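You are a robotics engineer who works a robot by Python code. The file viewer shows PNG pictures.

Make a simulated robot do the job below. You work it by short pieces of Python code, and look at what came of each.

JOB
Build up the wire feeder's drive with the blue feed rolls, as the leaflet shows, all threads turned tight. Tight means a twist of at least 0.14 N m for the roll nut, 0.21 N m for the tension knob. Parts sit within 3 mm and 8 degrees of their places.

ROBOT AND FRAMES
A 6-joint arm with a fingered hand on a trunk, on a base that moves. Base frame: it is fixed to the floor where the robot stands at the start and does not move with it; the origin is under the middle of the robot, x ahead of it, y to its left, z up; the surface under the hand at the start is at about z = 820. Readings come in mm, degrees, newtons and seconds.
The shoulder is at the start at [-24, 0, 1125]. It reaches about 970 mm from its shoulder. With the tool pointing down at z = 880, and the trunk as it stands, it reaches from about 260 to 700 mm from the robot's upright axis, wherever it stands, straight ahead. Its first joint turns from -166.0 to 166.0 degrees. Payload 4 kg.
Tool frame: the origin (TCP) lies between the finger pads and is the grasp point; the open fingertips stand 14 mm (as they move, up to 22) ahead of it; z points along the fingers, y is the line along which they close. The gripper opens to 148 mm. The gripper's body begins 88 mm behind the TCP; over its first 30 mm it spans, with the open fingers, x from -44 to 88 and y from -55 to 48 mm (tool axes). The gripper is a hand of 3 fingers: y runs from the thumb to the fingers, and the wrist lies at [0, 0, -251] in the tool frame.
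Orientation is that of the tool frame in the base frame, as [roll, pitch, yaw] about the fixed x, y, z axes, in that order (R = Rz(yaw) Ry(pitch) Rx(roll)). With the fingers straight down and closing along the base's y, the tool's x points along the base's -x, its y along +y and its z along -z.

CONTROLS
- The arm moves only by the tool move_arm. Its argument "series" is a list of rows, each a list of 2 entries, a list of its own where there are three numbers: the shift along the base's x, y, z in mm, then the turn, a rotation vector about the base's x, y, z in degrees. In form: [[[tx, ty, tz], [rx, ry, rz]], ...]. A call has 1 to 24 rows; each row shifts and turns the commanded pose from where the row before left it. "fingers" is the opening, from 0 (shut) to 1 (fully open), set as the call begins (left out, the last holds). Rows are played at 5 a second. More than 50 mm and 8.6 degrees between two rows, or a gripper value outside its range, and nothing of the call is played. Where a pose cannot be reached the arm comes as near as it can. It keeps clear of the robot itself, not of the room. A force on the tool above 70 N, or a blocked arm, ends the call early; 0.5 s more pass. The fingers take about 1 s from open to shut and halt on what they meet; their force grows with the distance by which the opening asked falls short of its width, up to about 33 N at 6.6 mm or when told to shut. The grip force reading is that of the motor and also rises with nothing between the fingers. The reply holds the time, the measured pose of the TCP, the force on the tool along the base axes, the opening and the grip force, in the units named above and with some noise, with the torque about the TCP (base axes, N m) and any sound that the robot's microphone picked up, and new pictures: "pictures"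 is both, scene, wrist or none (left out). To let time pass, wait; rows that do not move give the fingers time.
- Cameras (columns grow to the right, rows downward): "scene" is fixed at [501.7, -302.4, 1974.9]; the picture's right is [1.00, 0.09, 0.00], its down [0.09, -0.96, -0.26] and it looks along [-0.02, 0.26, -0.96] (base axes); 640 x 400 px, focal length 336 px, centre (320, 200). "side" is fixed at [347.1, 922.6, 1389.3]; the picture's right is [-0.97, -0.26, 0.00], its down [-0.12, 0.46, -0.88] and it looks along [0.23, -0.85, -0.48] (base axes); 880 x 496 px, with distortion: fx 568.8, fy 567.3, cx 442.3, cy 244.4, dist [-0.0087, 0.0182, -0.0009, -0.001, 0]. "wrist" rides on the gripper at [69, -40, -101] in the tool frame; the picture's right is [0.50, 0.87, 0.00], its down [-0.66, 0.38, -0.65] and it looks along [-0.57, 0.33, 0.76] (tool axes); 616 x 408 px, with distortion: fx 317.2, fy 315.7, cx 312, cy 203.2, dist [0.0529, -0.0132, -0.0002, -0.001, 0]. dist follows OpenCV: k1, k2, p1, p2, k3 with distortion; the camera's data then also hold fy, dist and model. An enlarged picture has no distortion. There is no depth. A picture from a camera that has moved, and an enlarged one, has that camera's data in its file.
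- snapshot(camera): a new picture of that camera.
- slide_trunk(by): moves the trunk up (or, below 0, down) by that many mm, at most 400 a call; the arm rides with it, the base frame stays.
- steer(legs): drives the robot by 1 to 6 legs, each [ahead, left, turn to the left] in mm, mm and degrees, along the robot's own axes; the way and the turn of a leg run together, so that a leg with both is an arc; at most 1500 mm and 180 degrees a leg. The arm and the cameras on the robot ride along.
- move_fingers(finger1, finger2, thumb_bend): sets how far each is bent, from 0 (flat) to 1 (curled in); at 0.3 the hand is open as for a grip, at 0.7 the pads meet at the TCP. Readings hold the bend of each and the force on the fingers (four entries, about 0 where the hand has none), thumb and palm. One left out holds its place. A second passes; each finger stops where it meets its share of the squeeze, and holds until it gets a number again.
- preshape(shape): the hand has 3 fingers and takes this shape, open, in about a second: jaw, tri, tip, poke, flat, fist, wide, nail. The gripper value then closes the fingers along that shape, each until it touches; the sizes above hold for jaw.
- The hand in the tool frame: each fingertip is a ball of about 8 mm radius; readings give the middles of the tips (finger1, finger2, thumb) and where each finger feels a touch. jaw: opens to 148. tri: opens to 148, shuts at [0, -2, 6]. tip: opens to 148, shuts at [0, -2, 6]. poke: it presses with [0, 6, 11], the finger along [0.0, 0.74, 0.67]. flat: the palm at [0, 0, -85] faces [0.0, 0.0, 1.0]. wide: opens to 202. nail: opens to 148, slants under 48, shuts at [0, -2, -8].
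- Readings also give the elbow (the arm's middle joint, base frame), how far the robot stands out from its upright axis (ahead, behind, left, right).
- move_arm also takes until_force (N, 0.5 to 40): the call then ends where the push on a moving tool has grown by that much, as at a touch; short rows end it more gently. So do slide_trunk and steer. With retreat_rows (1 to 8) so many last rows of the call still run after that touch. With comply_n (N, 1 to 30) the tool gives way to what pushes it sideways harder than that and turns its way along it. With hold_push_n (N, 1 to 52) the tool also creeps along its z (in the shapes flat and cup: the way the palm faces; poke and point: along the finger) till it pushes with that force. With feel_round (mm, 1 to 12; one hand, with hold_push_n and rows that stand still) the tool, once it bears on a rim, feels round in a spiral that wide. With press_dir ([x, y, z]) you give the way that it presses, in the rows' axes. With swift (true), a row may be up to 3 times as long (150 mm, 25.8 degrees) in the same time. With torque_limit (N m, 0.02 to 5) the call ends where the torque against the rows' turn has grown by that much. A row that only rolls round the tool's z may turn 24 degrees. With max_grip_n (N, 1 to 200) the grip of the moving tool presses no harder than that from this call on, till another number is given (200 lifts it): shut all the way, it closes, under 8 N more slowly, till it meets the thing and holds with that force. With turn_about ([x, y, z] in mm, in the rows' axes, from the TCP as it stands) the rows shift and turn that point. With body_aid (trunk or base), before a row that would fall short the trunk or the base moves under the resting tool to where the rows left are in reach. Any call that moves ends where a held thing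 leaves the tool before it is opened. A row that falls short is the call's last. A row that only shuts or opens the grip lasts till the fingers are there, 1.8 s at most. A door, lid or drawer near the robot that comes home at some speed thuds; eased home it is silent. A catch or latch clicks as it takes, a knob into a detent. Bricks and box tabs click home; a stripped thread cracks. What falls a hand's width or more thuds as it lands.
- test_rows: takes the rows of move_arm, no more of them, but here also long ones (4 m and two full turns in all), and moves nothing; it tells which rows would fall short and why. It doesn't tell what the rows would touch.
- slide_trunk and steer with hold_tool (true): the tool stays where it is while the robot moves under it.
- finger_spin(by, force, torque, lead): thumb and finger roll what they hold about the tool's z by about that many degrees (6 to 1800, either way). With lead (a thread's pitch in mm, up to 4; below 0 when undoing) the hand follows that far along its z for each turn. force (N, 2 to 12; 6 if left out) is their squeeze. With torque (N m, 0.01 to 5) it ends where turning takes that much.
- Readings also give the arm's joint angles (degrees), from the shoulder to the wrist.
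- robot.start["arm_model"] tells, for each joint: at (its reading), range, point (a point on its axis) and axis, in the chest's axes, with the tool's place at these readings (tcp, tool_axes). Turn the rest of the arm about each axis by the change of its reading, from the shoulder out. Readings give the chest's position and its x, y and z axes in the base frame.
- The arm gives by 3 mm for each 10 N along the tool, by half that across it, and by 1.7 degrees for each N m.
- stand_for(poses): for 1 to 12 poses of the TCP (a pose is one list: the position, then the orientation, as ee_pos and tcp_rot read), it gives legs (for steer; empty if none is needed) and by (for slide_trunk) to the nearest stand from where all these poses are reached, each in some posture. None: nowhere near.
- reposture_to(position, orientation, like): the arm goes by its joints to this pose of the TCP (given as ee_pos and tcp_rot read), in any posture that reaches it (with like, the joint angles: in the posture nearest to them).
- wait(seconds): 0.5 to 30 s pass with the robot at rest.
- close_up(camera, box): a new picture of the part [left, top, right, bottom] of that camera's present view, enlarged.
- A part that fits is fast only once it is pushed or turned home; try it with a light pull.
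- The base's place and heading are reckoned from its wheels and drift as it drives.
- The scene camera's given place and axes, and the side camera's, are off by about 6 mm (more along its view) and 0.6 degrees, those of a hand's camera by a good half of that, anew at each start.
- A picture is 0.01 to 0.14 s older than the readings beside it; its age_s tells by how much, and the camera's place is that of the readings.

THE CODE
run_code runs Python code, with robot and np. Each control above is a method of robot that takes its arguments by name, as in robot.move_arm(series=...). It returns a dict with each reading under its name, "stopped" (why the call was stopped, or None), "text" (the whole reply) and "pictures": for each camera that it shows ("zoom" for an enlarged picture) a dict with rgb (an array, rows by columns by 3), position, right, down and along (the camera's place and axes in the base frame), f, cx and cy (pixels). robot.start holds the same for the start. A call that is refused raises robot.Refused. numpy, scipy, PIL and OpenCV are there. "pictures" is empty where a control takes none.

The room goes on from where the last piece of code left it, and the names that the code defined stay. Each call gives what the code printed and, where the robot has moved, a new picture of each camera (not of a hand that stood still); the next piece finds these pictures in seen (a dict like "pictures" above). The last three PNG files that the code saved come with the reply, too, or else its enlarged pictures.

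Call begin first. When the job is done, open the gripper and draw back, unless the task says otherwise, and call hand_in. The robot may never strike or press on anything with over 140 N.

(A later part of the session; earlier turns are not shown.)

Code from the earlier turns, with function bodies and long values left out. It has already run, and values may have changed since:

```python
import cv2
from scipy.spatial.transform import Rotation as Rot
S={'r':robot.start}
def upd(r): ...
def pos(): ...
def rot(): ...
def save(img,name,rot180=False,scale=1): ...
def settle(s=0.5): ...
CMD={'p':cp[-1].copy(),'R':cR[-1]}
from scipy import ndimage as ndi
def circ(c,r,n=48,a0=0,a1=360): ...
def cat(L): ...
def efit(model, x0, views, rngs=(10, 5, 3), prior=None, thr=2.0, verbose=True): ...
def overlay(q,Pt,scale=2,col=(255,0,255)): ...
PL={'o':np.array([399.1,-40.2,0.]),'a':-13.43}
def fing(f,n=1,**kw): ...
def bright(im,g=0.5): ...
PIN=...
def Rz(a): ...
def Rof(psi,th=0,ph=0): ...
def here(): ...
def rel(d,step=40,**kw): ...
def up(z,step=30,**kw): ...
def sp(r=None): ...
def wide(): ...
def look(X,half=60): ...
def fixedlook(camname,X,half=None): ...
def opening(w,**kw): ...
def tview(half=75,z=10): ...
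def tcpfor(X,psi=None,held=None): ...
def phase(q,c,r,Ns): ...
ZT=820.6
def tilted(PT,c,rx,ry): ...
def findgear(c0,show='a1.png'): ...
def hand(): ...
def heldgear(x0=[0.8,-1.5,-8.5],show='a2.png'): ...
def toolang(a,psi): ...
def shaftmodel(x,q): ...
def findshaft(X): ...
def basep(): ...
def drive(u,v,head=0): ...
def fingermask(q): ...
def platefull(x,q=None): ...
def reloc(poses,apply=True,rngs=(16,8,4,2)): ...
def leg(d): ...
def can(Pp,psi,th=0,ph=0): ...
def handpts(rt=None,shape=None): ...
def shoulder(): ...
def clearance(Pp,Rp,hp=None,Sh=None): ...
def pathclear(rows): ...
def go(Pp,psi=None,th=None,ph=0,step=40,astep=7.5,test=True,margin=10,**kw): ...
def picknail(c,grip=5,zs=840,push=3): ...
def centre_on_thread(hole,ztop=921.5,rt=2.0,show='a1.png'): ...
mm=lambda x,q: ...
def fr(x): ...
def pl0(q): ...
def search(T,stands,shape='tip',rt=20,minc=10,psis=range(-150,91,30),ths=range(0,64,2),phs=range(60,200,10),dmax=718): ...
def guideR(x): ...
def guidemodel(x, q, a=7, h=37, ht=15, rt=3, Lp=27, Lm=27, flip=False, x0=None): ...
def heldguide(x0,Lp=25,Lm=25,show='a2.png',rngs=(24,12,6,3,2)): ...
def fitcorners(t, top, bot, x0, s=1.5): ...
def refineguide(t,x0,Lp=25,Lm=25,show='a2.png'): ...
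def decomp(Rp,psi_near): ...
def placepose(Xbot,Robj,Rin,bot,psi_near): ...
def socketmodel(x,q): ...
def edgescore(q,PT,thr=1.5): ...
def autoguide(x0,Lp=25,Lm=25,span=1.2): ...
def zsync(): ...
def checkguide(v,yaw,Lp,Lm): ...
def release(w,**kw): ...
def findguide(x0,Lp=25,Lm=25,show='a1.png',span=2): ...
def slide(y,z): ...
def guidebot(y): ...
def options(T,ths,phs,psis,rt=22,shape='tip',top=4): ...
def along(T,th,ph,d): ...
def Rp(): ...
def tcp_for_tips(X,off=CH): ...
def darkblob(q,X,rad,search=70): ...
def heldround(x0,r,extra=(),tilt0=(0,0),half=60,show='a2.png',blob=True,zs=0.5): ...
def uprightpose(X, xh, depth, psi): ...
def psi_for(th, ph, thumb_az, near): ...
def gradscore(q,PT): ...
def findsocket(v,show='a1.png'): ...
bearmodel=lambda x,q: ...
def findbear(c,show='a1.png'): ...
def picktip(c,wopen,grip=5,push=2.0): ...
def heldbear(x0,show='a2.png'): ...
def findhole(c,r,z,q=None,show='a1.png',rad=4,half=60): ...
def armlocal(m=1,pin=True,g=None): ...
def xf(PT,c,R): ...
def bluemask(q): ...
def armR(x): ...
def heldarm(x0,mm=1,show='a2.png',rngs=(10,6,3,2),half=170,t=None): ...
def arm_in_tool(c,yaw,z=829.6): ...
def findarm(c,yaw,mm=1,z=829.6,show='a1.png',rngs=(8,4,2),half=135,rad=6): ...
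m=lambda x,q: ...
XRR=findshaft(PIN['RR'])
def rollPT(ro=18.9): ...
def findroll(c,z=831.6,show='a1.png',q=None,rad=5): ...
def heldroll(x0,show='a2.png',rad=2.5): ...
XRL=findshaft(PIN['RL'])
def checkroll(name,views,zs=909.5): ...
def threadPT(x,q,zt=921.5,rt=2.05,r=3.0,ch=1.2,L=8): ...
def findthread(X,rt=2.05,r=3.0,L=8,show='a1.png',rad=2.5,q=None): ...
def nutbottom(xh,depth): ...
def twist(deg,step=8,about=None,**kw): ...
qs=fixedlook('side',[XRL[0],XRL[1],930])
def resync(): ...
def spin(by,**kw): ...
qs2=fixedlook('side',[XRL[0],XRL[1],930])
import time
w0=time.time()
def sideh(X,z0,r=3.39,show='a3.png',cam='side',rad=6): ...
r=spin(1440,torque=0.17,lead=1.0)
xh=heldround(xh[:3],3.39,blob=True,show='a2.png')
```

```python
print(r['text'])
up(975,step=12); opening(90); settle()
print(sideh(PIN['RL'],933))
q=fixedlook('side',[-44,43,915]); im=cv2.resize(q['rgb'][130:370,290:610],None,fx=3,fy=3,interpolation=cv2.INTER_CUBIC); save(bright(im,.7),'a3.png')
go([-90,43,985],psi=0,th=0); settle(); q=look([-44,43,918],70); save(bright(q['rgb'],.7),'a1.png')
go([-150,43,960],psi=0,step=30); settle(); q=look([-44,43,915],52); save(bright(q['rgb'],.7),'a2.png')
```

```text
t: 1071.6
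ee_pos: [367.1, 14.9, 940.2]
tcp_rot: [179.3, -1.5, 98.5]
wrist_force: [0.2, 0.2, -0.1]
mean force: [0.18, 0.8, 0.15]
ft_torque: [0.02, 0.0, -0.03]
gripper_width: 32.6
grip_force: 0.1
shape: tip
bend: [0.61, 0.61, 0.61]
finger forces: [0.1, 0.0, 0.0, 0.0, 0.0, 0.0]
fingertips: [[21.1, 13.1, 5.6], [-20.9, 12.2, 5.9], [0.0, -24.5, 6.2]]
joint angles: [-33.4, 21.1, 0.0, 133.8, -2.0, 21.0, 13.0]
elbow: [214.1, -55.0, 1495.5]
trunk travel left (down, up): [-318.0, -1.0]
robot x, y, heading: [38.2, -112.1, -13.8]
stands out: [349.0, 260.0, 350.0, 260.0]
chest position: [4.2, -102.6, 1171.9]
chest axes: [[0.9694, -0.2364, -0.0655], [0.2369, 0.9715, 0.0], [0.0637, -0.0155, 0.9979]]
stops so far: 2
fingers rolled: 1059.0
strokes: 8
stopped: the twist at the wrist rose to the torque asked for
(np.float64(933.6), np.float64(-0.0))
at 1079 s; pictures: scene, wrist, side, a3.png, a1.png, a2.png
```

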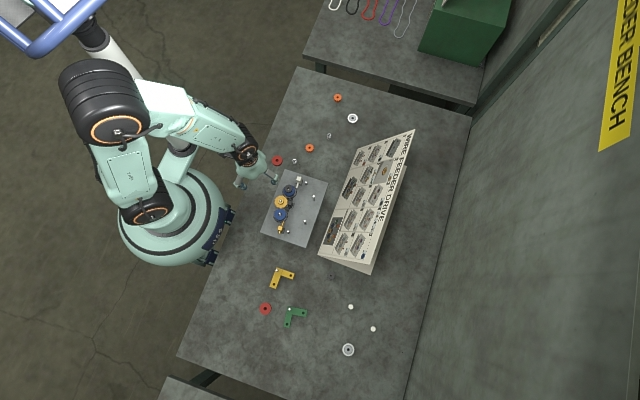

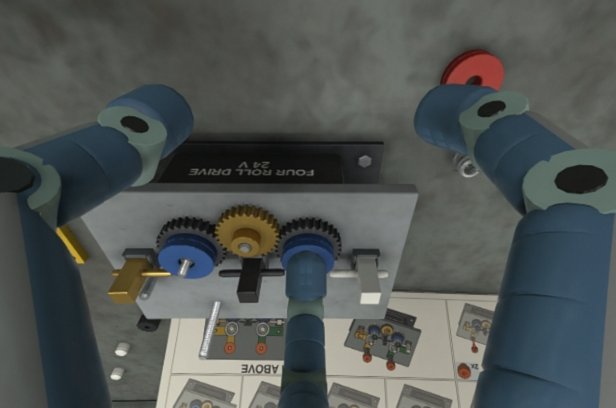

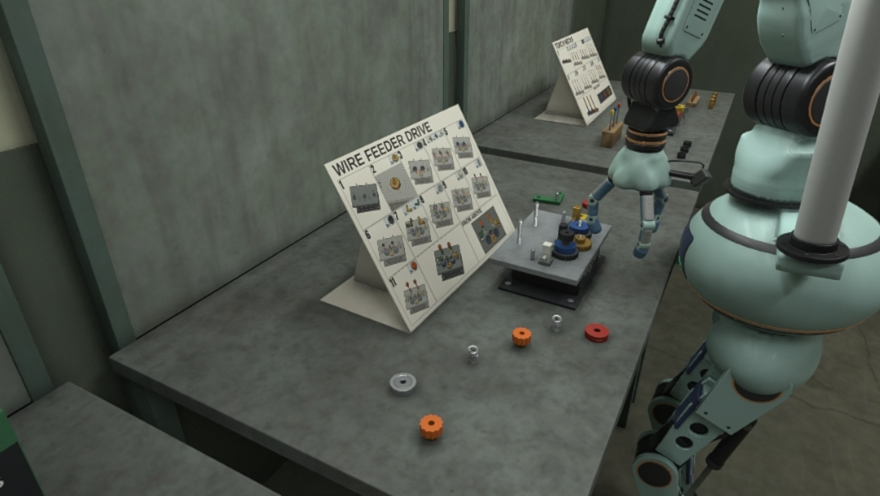

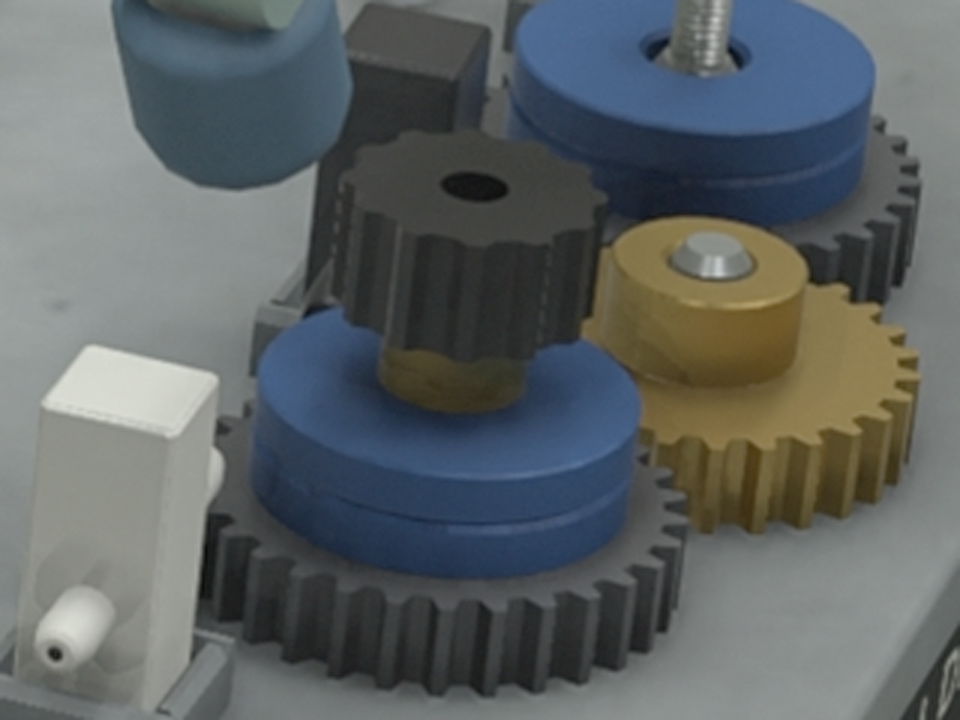

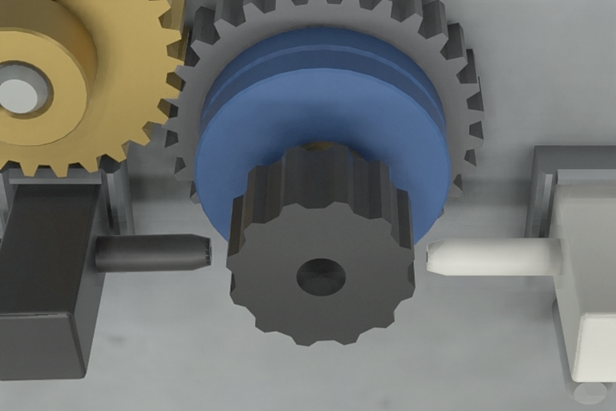

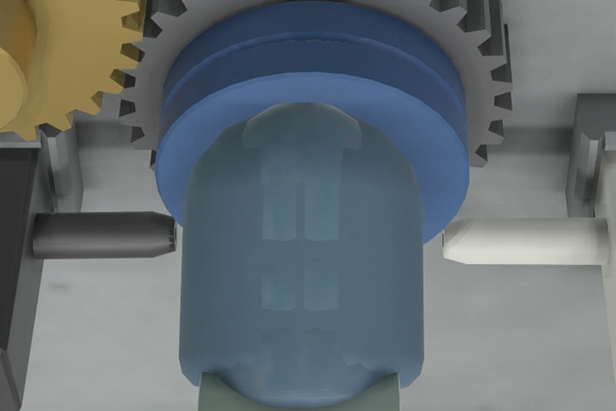

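```python
def nutgap(name,psi=0,back=40,z=985,show='a1.png',zn=932):
    X=np.array(PIN[name],float); a=np.radians(psi)
    go([X[0]-back*np.cos(a),X[1]-back*np.sin(a),z],psi=psi,th=0,step=30); settle(); q=look([X[0],X[1],918],62)
    mr=lambda x,q:cat([circ([x[0],x[1],909.9-0.3],18.9,50,psi+70,psi+290)])
    _,da,db=max((np.minimum(gradscore(q,mr([X[0]+da,X[1]+db],q)),10).sum(),da,db) for da in np.arange(-2.5,3.1,.2) for db in np.arange(-2.5,3.1,.2))
    xr=efit(mr,[X[0]+da,X[1]+db],[q],rngs=(4,2),thr=.6,verbose=False)
    mn=lambda x,q:circ([xr[0]-x[1]*np.sin(a),xr[1]+x[1]*np.cos(a),x[0]],3.39,40)
    _,zz,l=max((gradscore(q,mn([zz,l],q)).sum(),zz,l) for zz in np.arange(zn-5,zn+5,.15) for l in np.arange(-.6,.7,.2))
    xn=efit(mn,[zz,l],[q],rngs=(4,2),thr=.5,verbose=False)
    o=dict(q); o['rgb']=bright(q['rgb'],.7); save(overlay(o,np.vstack([mr(xr,q)[0],mn(xn,q)[0]]),1.3),show)
    print(name,'roll',xr,'nut top over roll top',round(xn[0]-909.9,2),'lateral',round(xn[1],2)); return xr,xn[0]
up(985); xr,zn=nutgap('RL',0)
xr2,zn2=nutgap('RL',-90,back=25,show='a2.png')
```

```text
RL roll [-41.44  44.48] nut top over roll top 22.98 lateral -0.05
RL roll [-42.07  43.6 ] nut top over roll top 23.28 lateral -0.16
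at 1084 s; pictures: scene, wrist, side, a1.png, a2.png
```

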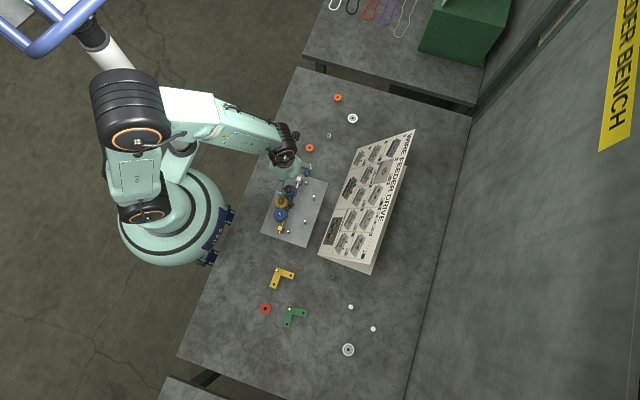

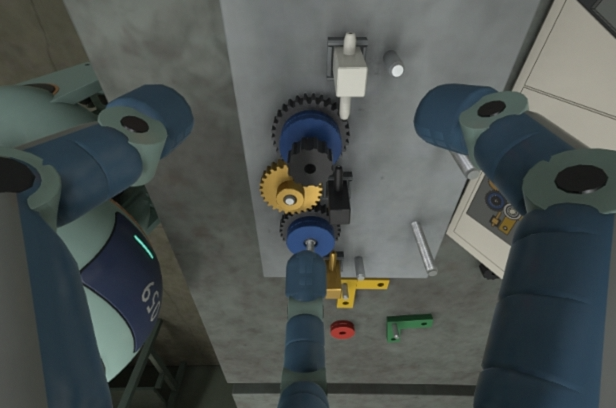

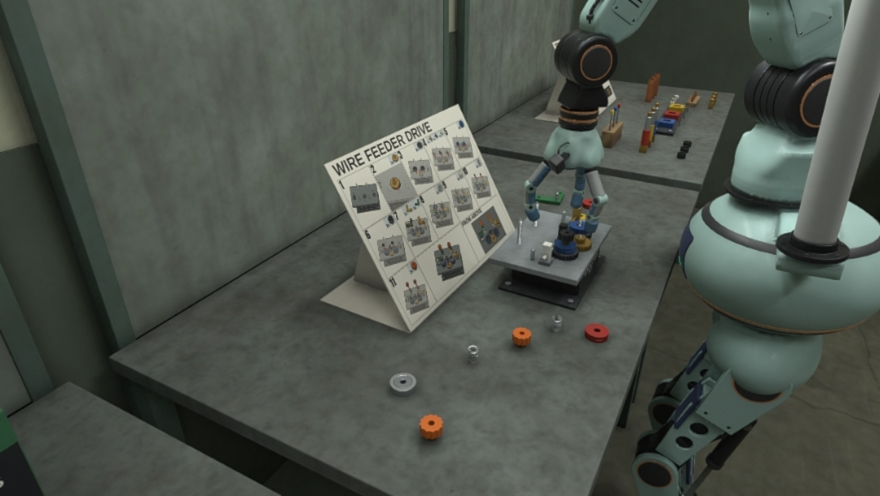

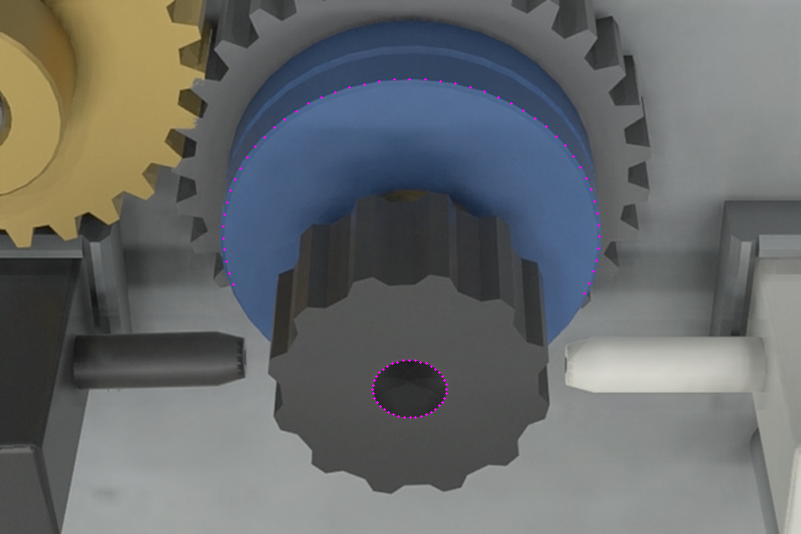

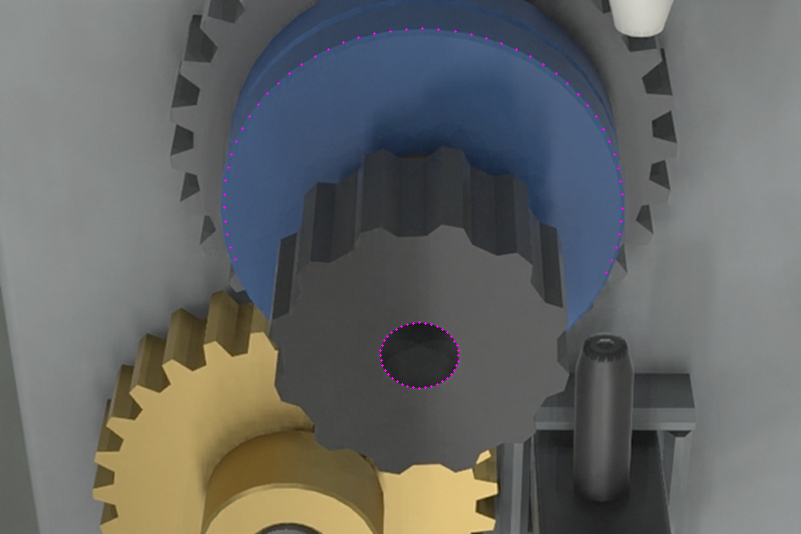

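```python
opening(32)
go([-42.5,43.5,965],psi=90,step=20,astep=8); settle()
XN=findhole([-42.5,43.7],3.39,933,rad=3)
go(tcpfor([XN[0],XN[1],945],held=[0.7,0]),step=8); r=rel([0,0,934.5-here()[2]],step=1.5,until_force=3); settle(); sp()
fing(0,n=4,max_grip_n=15); settle(); hand(); sp()
for i in range(8):
    r=twist(20,step=5,about=[0.7,0],torque_limit=0.12); sp(); print('psi',round(S['psi'],1),S['r']['finger forces'])
    if r['stopped']: break
```

```text
fit [-42.2   43.86] n 44 of 50 med 0.47 inl 0.86
t 1094.7 P [-45.2  44.6 933.3] cmd [-42.5  44.4 934.3] F [-0.3 -0.5 -0.2] T [ 0.01  0.02 -0.02] w 31.7 gf 0.0 stop None []
w 21.5 gf 10.5 ff [9.3, 7.8, 0.0, 0.0, 10.3, 0.1] r [19.2 16.3 19.9] z [5.1 5.6 6. ] touch [[11.1, 5.8, 6.2], [-10.1, 5.3, 5.3], [1.4, -14.1, 5.9]] F [-0.1, -0.7, -0.1]
t 1097.0 P [-45.   44.7 933.1] cmd [-42.5  44.4 934.3] F [ 0.1 -0.7 -0.1] T [-0.04  0.    0.02] w 21.5 gf 10.5 stop None []
t 1098.3 P [-41.6  43.5 931.5] cmd [-41.6  43.5 931.5] F [ 0.5 -1.4 -0.2] T [-0.02  0.04  0.15] w 21.2 gf 14.8 stop None []
psi 70.0 [14.2, 12.4, 0.0, 0.1, 14.2, 0.0]
t 1099.8 P [-41.9  42.9 931.6] cmd [-41.9  42.9 931.6] F [-0.6 -0.9 -1.2] T [-0.03 -0.02  0.28] w 21.3 gf 14.7 stop stopped in row 4: the torque grew by the amount asked; the commanded pose is now the measured one []
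psi 54.8 [15.1, 15.3, 0.0, 0.0, 15.3, 0.1]
at 1100 s; pictures: scene, wrist, side, a1.png
```

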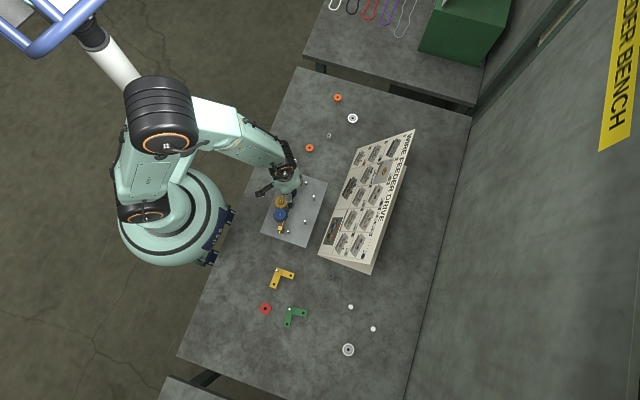

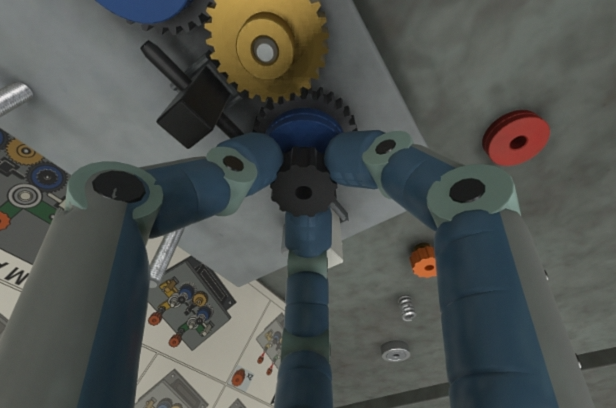

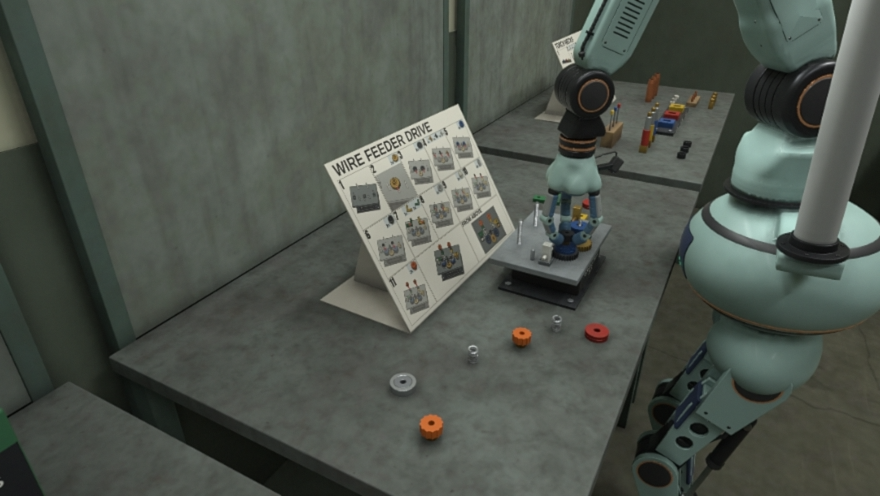

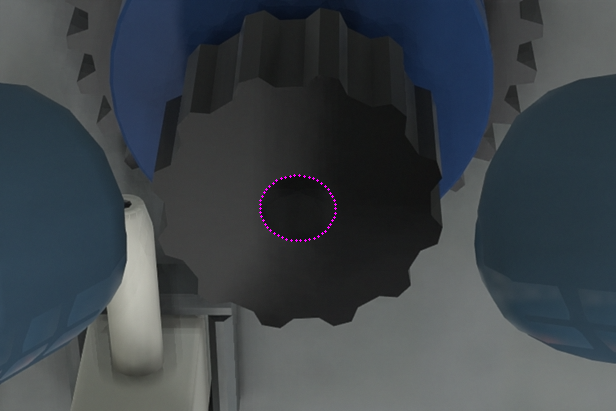

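```python
print(r['text'])
release(32); up(985,step=12); opening(120)
go([-44,190,985],psi=-90,th=0,step=30,astep=8)
go([-44,185,935],psi=-90,th=45,ph=90,step=20,astep=6); settle()
q=look([-44,43,915],52); save(cv2.resize(bright(q['rgb'],.7),None,fx=2,fy=2,interpolation=cv2.INTER_CUBIC),'a1.png'); print(q['position'])
```

```text
t: 1099.8
ee_pos: [368.1, 13.0, 931.6]
tcp_rot: [-179.9, -0.2, -168.6]
wrist_force: [-0.8, -0.7, -1.2]
ft_torque: [-0.03, -0.01, 0.28]
gripper_width: 21.3
grip_force: 14.7
shape: tip
bend: [0.65, 0.66, 0.64]
finger forces: [15.1, 15.3, 0.0, 0.0, 15.3, 0.1]
fingertips: [[16.2, 8.3, 5.6], [-13.9, 10.1, 5.5], [-0.3, -18.0, 5.3]]
touch: [[10.7, 7.1, 5.6], [-10.1, 6.3, 4.9], [1.5, -12.4, 5.9]]
joint angles: [-34.4, 22.5, 0.0, 133.0, -6.1, 21.7, -75.2]
elbow: [221.5, -50.2, 1494.0]
joints allow a turn about the tool's z of: [240.0, -100.0]
trunk travel left (down, up): [-318.0, -1.0]
robot x, y, heading: [38.2, -112.1, -13.8]
stands out: [350.0, 260.0, 350.0, 260.0]
chest position: [4.1, -102.6, 1171.9]
chest axes: [[0.9695, -0.2364, -0.0654], [0.2369, 0.9715, 0.0], [0.0636, -0.0155, 0.9979]]
stops so far: 2
stopped in row 4: the torque grew by the amount asked; the commanded pose is now the measured one
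t 1102.2 P [-41.1  44.  934.2] cmd [-41.1  44.  934.2] F [-0.3 -0.2 -0.3] T [-0.05 -0.01 -0.01] w 31.9 gf 0.1 stop None []
[-39.85 307.03 947.17]
at 1112 s; pictures: scene, wrist, side, a1.png
```

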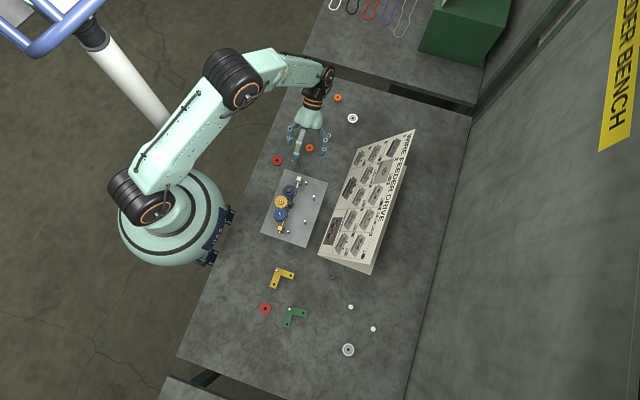

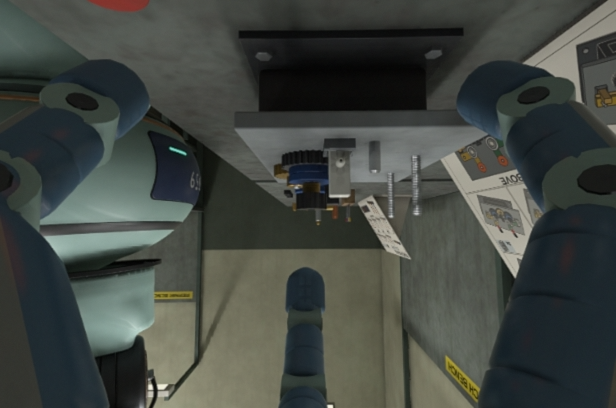

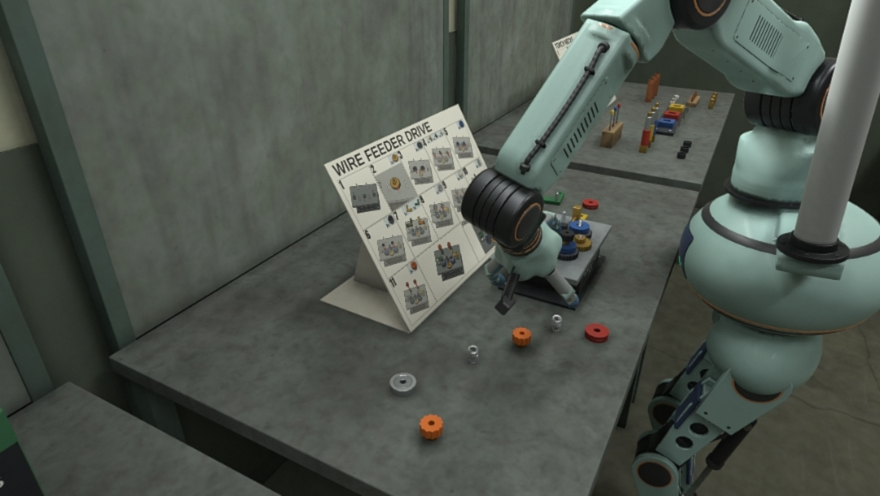

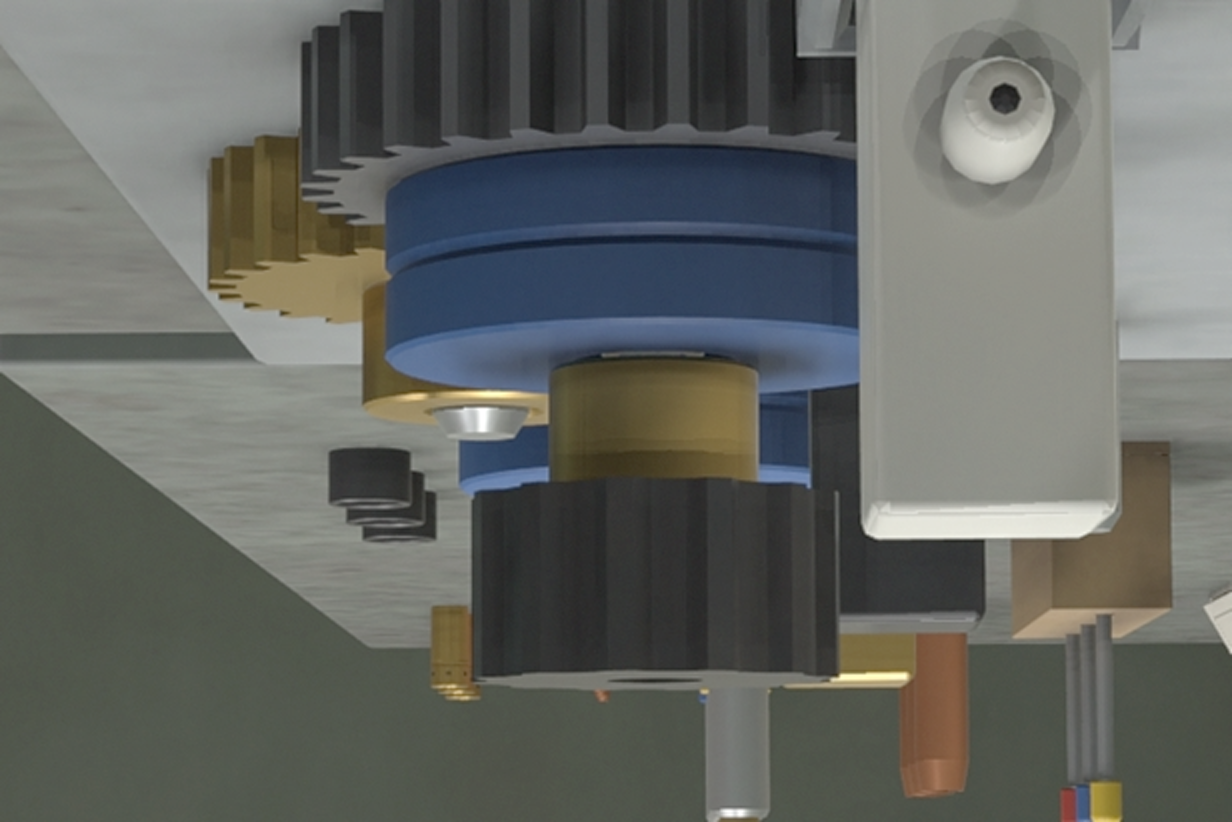

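```python
go([-44,190,990],psi=-90,th=0,step=20,astep=6); opening(36)
go([-20,-150,1000],psi=-60,step=45); go([130,-230,960],psi=-60,step=45); settle()
for th in (0,4,8,12):
    print(th,[(psi,clearance(np.array([176.4,-171.1,841]),Rz(-PL['a'])*Rof(psi,th,-90))[0]) for psi in (-210,-180,-150,-120,30,45,60,15,0,-30,-90)])
q=look([176.4,-171.1,835],100); save(bright(q['rgb'],.7),'a1.png')
```

```text
0 [(-210, np.float64(4.6)), (-180, np.float64(-4.3)), (-150, np.float64(-5.1)), (-120, np.float64(-14.3)), (30, np.float64(4.6)), (45, np.float64(0.4)), (60, np.float64(-4.3)), (15, np.float64(3.0)), (0, np.float64(-5.6)), (-30, np.float64(-5.1)), (-90, np.float64(-16.7))]
4 [(-210, np.float64(12.7)), (-180, np.float64(3.9)), (-150, np.float64(2.7)), (-120, np.float64(-8.8)), (30, np.float64(12.7)), (45, np.float64(8.5)), (60, np.float64(3.9)), (15, np.float64(6.3)), (0, np.float64(-2.1)), (-30, np.float64(2.7)), (-90, np.float64(-14.0))]
8 [(-210, np.float64(18.3)), (-180, np.float64(12.3)), (-150, np.float64(6.3)), (-120, np.float64(-7.6)), (30, np.float64(18.3)), (45, np.float64(16.7)), (60, np.float64(12.3)), (15, np.float64(9.5)), (0, np.float64(1.8)), (-30, np.float64(6.3)), (-90, np.float64(-11.6))]
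12 [(-210, np.float64(20.1)), (-180, np.float64(20.7)), (-150, np.float64(8.0)), (-120, np.float64(-1.0)), (30, np.float64(20.1)), (45, np.float64(25.0)), (60, np.float64(20.7)), (15, np.float64(12.2)), (0, np.float64(5.9)), (-30, np.float64(8.0)), (-90, np.float64(-9.4))]
at 1120 s; pictures: scene, wrist, side, a1.png
```

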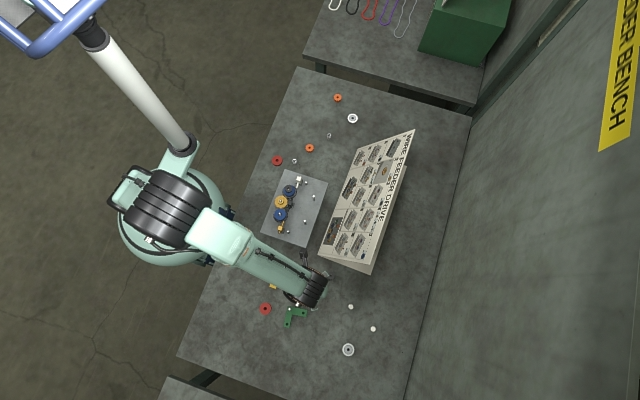

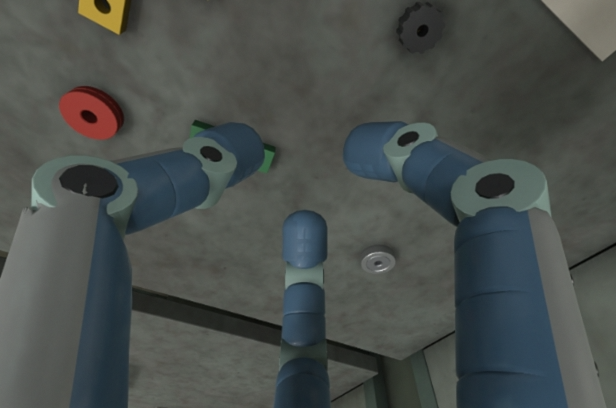

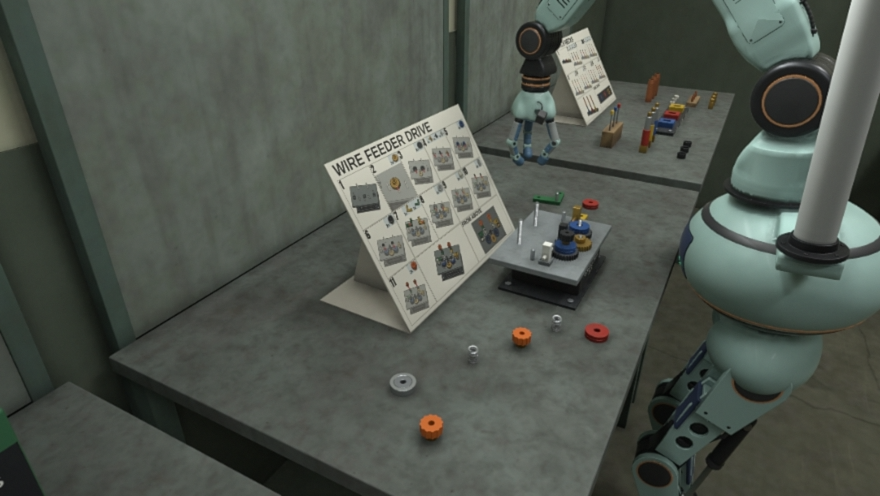

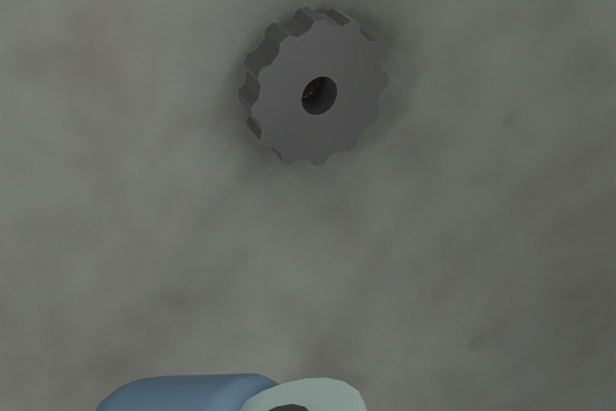

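```python
N1=findhole([176.4,-171.1],3.39,842,q=q,rad=4,show=None)
go([130,-235,930],psi=35,th=8,ph=-90,step=30,astep=8)
T=along([N1[0],N1[1],842],8,-90,32); print(T)
go(T+[0,-25,15],step=20); go(T,step=10); settle()
N1b=findhole(N1,3.39,842,rad=3)
save(wide()['rgb'],'a2.png')
```

```text
fit [ 176.55 -170.86] n 50 of 50 med 0.34 inl 1.0
[ 176.55 -175.31  873.69]
clearance (np.float64(24.6), 'hand')
fit [ 175.55 -171.28] n 50 of 50 med 0.42 inl 1.0
at 1126 s; pictures: scene, wrist, side, a1.png, a2.png
```

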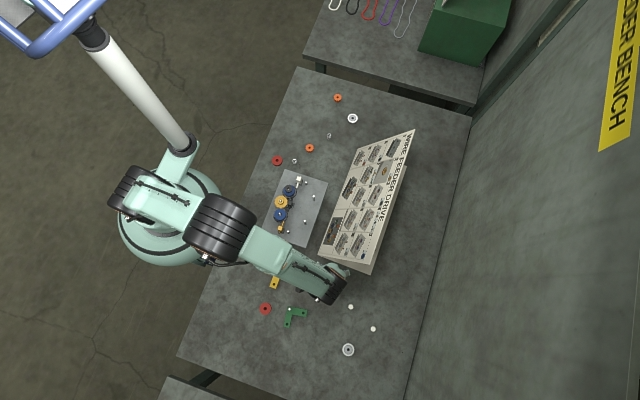

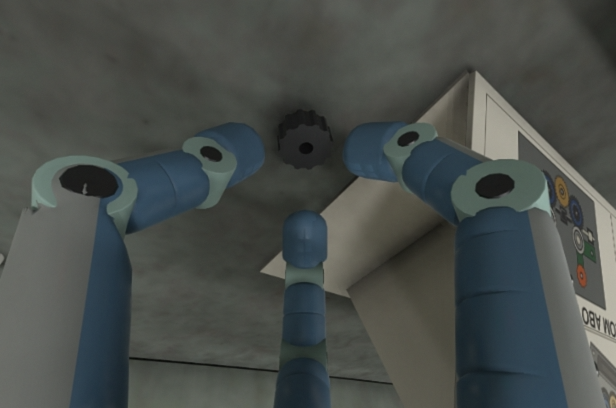

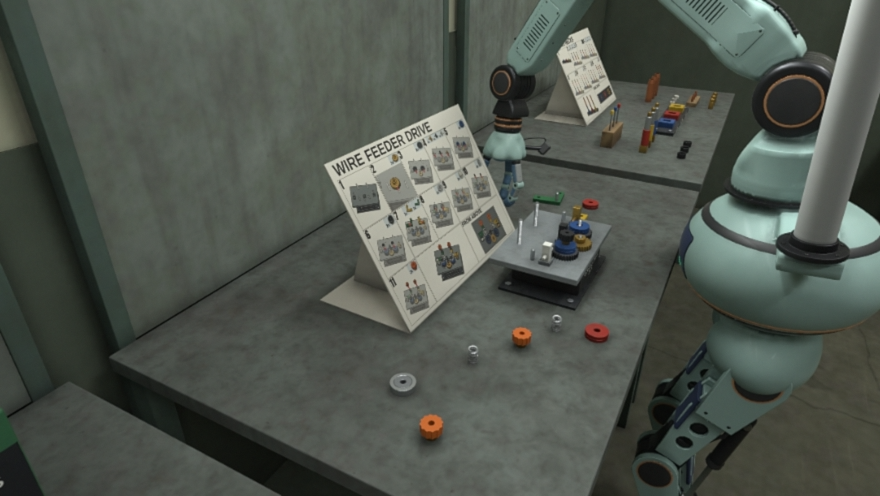

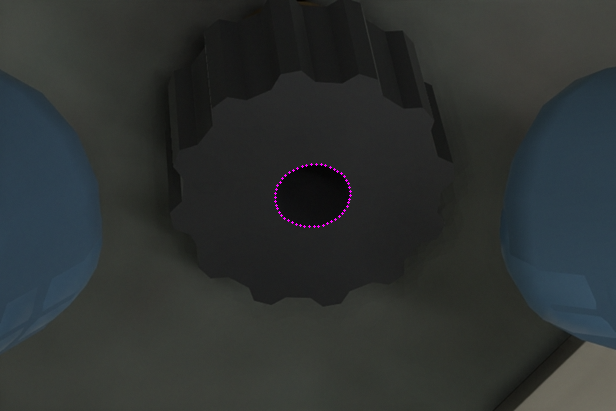

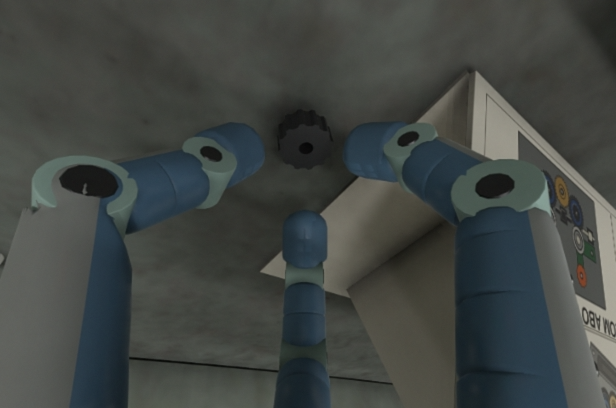

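```python
T=tcp_for_tips([176.1,-171.0,835.3],off=[0.6,-0.3]); print(T)
go(along(T,8,-90,14),step=8); r=go(T,step=2,until_force=3); settle(); sp()
fing(0,n=4,max_grip_n=7); hand()
go(along(T,8,-90,10),step=2.5); settle(); hand()
x0=heldround([0.6,0,-0.5],3.39,tilt0=Rp().inv().apply([8,0,0])[:2]*-1,blob=True,show='a1.png')
go([135,-235,865],step=15); go([135,-235,865],psi=35,th=0,astep=3); settle()
xh=heldround(x0[:3],3.39,tilt0=x0[3:5],blob=True); print(Rp().apply([xh[3],xh[4],0]))
```

```text
[ 176.67 -171.49  841.29]
clearance (np.float64(22.2), 'hand')
clearance (np.float64(21.0), 'hand')
t 1129.5 P [ 176.6 -172.1  841.9] cmd [ 176.7 -171.6  841.4] F [ 0.8 -0.1 -0.6] T [ 0.    0.   -0.01] w 35.8 gf 0.1 stop None []
w 21.6 gf 7.4 ff [6.3, 6.3, 0.0, 0.0, 5.8, 0.0] r [18.6 17.9 18.4] z [4.6 5.1 5.3] touch [[11.4, 7.3, 4.9], [-11.2, 6.7, 5.0], [-0.1, -11.9, 6.0]] F [0.2, -0.1, 0.1]
clearance (np.float64(21.1), 'hand')
w 21.6 gf 7.2 ff [6.3, 6.3, 0.1, 0.0, 5.9, 0.0] r [18.6 17.9 18.4] z [4.6 5.1 5.3] touch [[10.8, 7.0, 5.4], [-11.0, 5.8, 4.4], [0.1, -12.6, 6.0]] F [0.2, 0.1, 0.0]
fit [ 1.08  0.77 -0.28  4.58 -0.11] n 65 of 60 med 0.05 inl 1.0
fit [ 0.93  1.14 -0.31  5.57 -0.2 ] n 65 of 60 med 0.04 inl 1.0
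[-5.53 -0.69  0.  ]
at 1136 s; pictures: scene, wrist, side, a1.png, a2.png
```

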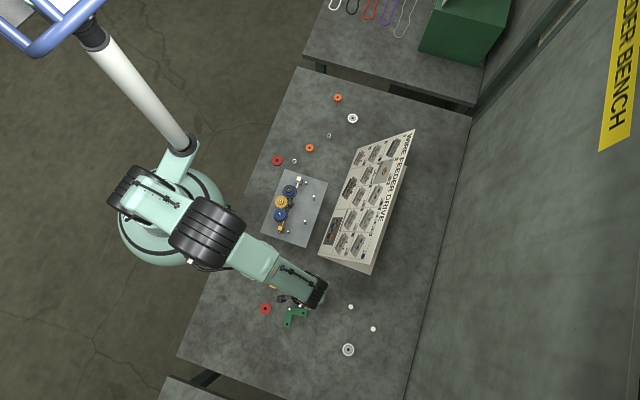

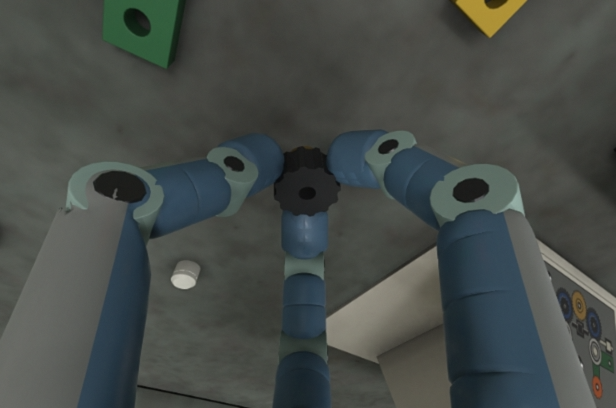

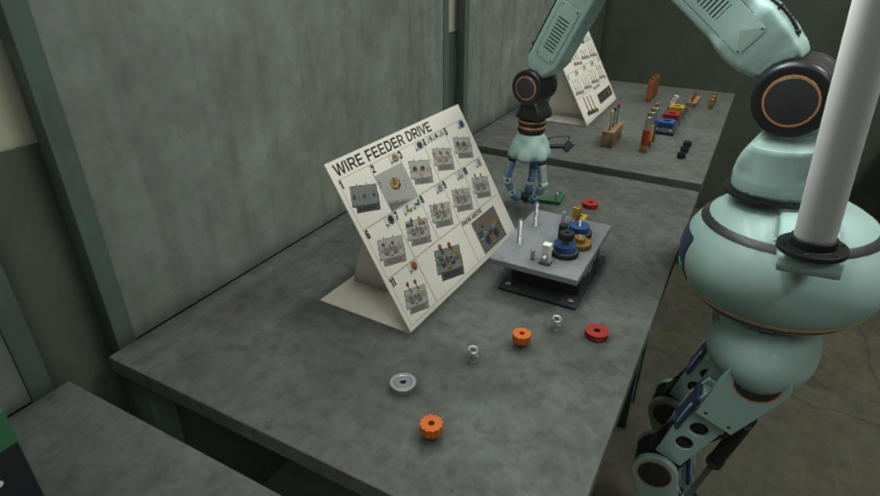

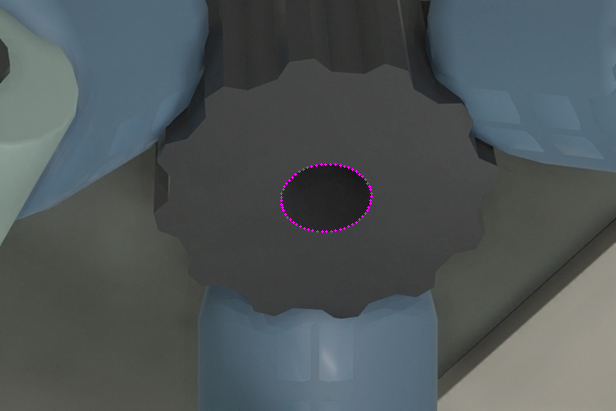

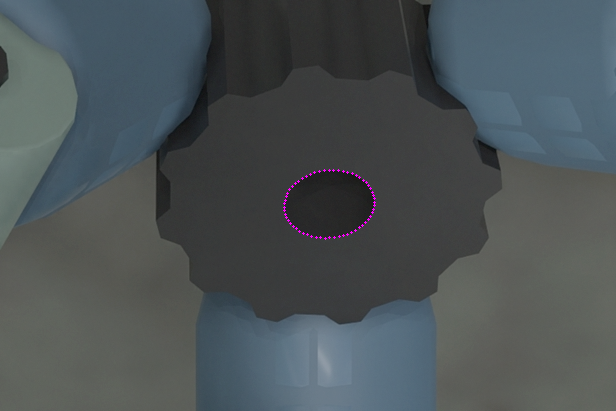

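```python
T,(psi,th,ph)=uprightpose([135,-235,ZT+6],xh,21.5,35); print(T,psi,th,ph)
go(T,psi=psi,th=th,ph=ph,step=8,astep=3); settle()
r=rel([0,0,-10],step=0.7,until_force=2,quiet=True); sp(); settle(); zsync()
release(36); rel([0,0,28],step=8); go([135,-235,872],psi=35,th=0,astep=3); settle()
N1=findhole([135,-235],3.39,842,rad=4)
go(tcpfor([N1[0],N1[1],858],held=[0.6,0]),step=10); 
r=rel([0,0,842.0-here()[2]],step=2,until_force=3); settle(); sp()
fing(0,n=4,max_grip_n=8); hand()
rel([0,0,10],step=2); settle(1); hand(); sp()
xh=heldround([0.6,0,-0.1],3.39,blob=False)
```

```text
[ 136.02 -236.01  847.68] 35.0 5.573637115387938 -82.89433498040076
t 1140.8 P [ 136.2 -236.9  841.2] cmd [ 136.2 -236.2  841.2] F [ 0.7 -0.3 -0.3] T [-0.01  0.03 -0.01] w 21.9 gf 7.1 stop stopped in row 13: the force on the tool changed by as much as was asked; the commanded pose now lies on the row's line, as far along as the tool got []
t 1142.8 P [ 136.3 -237.   841.3] cmd [ 136.3 -237.   841.3] F [-0.5  0.4  0.4] T [-0.01  0.04 -0.03] w 35.3 gf 0.0 stop None []
fit [ 134.69 -235.87] n 50 of 50 med 0.39 inl 1.0
t 1148.7 P [ 136.2 -235.9  841.9] cmd [ 135.6 -236.1  841.9] F [-0.4  0.  -0.4] T [ 0.02 -0.03 -0.02] w 35.3 gf 0.1 stop None []
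w 21.3 gf 8.0 ff [6.9, 6.8, 0.0, 0.1, 6.9, 0.1] r [18.2 18.  18.5] z [5.1 6.5 6. ] touch [[12.2, 7.5, 6.0], [-11.2, 6.4, 5.7], [0.0, -12.4, 6.3]] F [0.7, 0.3, 0.0]
w 21.3 gf 8.4 ff [6.9, 6.9, 0.0, 0.0, 7.0, 0.0] r [18.2 18.  18.5] z [5.1 6.5 6. ] touch [[12.1, 7.2, 6.0], [-11.0, 6.2, 6.1], [0.2, -11.9, 5.9]] F [0.2, 0.5, -0.4]
t 1152.8 P [ 135.8 -235.3  852. ] cmd [ 135.6 -235.9  851.9] F [ 0.1  0.5 -0.4] T [-0.01 -0.    0.01] w 21.3 gf 8.4 stop None []
fit [ 1.01  0.5   0.02 -0.33 -0.57] n 65 of 60 med 0.03 inl 1.0
at 1153 s; pictures: scene, wrist, side, a1.png, a2.png
```

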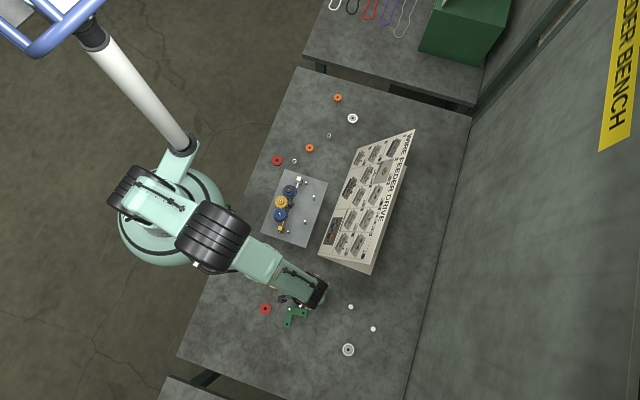

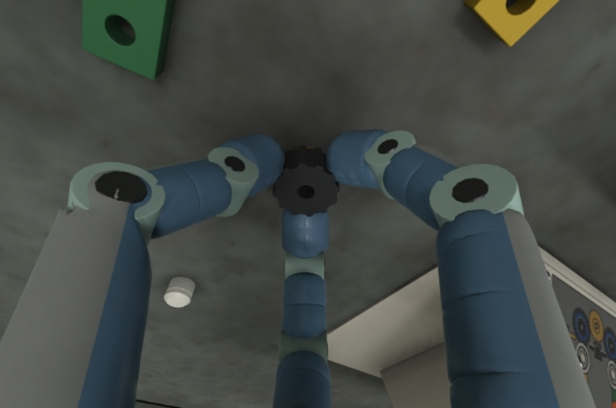

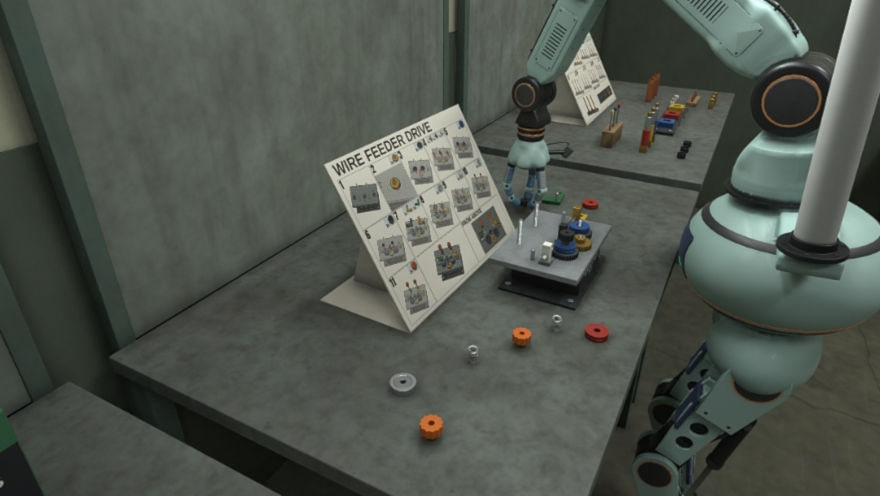

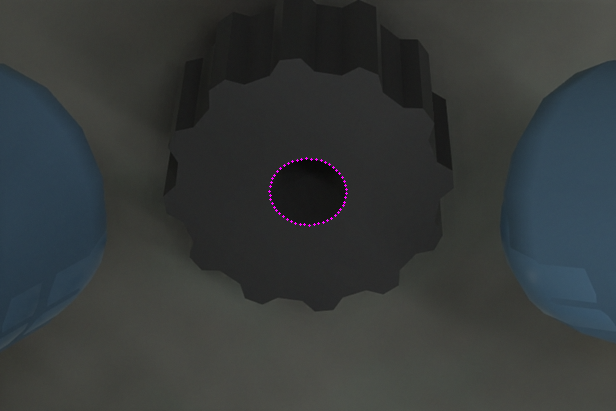

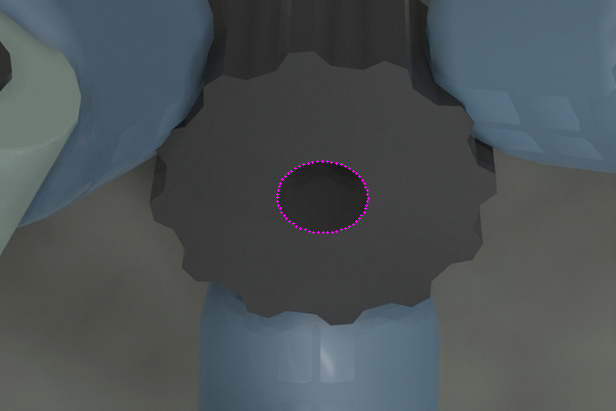

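```python
up(900,step=18); go([40,-200,985],psi=20,step=45)
go(tcpfor([XRR[0],XRR[1],985],psi=0,held=xh),psi=0,step=40); up(960,step=10); settle()
XT=findthread([XRR[0],XRR[1],921.5])
xh=heldround(xh[:3],3.39,blob=False,show='a2.png')
b=nutbottom(xh,21.5); print(b)
assert np.linalg.norm(XT-XRR)<1.8 and np.hypot(*xh[3:5])<2
T=tcpfor([XT[0],XT[1],946],held=b); print(T-here()); go(T,step=6,test=False); settle()
r=rel([0,0,-14],step=0.7,until_force=3); sp(); settle(); sp(); hand(); zsync()
xh=heldround(xh[:3],3.39,blob=False,show='a2.png')
qs=fixedlook('side',[XRR[0],XRR[1],930]); save(qs['rgb'],'a3.png')
```

```text
fit [-43.13 -41.9 ] n 58 of 66 med 0.19 inl 0.88
fit [ 0.46  0.43 -0.02 -1.03  0.32] n 65 of 60 med 0.04 inl 1.0
[ 0.58  0.82 21.47]
[  0.23  -0.44 -14.1 ]
STOPPED stopped in row 15: the force on the tool changed by as much as was asked; the commanded pose now lies on the row's line, as far along as the tool got []
t 1162.6 P [-43.2 -43.1 937.8] cmd [-42.8 -42.8 937.8] F [-0.3  0.1 -0.4] T [-0.05 -0.01 -0.04] w 22.1 gf 7.1 stop stopped in row 15: the force on the tool changed by as much as was asked; the commanded pose now lies on the row's line, as far along as the tool got []
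t 1163.1 P [-43.2 -43.  938.1] cmd [-42.8 -42.8 937.8] F [-0.4 -0.1 -1.7] T [-0.02  0.01 -0.02] w 22.2 gf 7.8 stop None []
w 22.2 gf 7.8 ff [5.3, 5.4, 0.0, 0.0, 5.8, 0.1] r [19.7 18.  17.6] z [4.7 6.5 4.4] touch [[12.5, 5.5, 4.7], [-10.6, 6.2, 6.7], [0.4, -11.7, 5.8]] F [-0.4, 0.0, -1.7]
fit [ 0.88  0.55  0.19  0.03 -0.22] n 65 of 60 med 0.04 inl 1.0
at 1163 s; pictures: scene, wrist, side, a1.png, a2.png, a3.png
```

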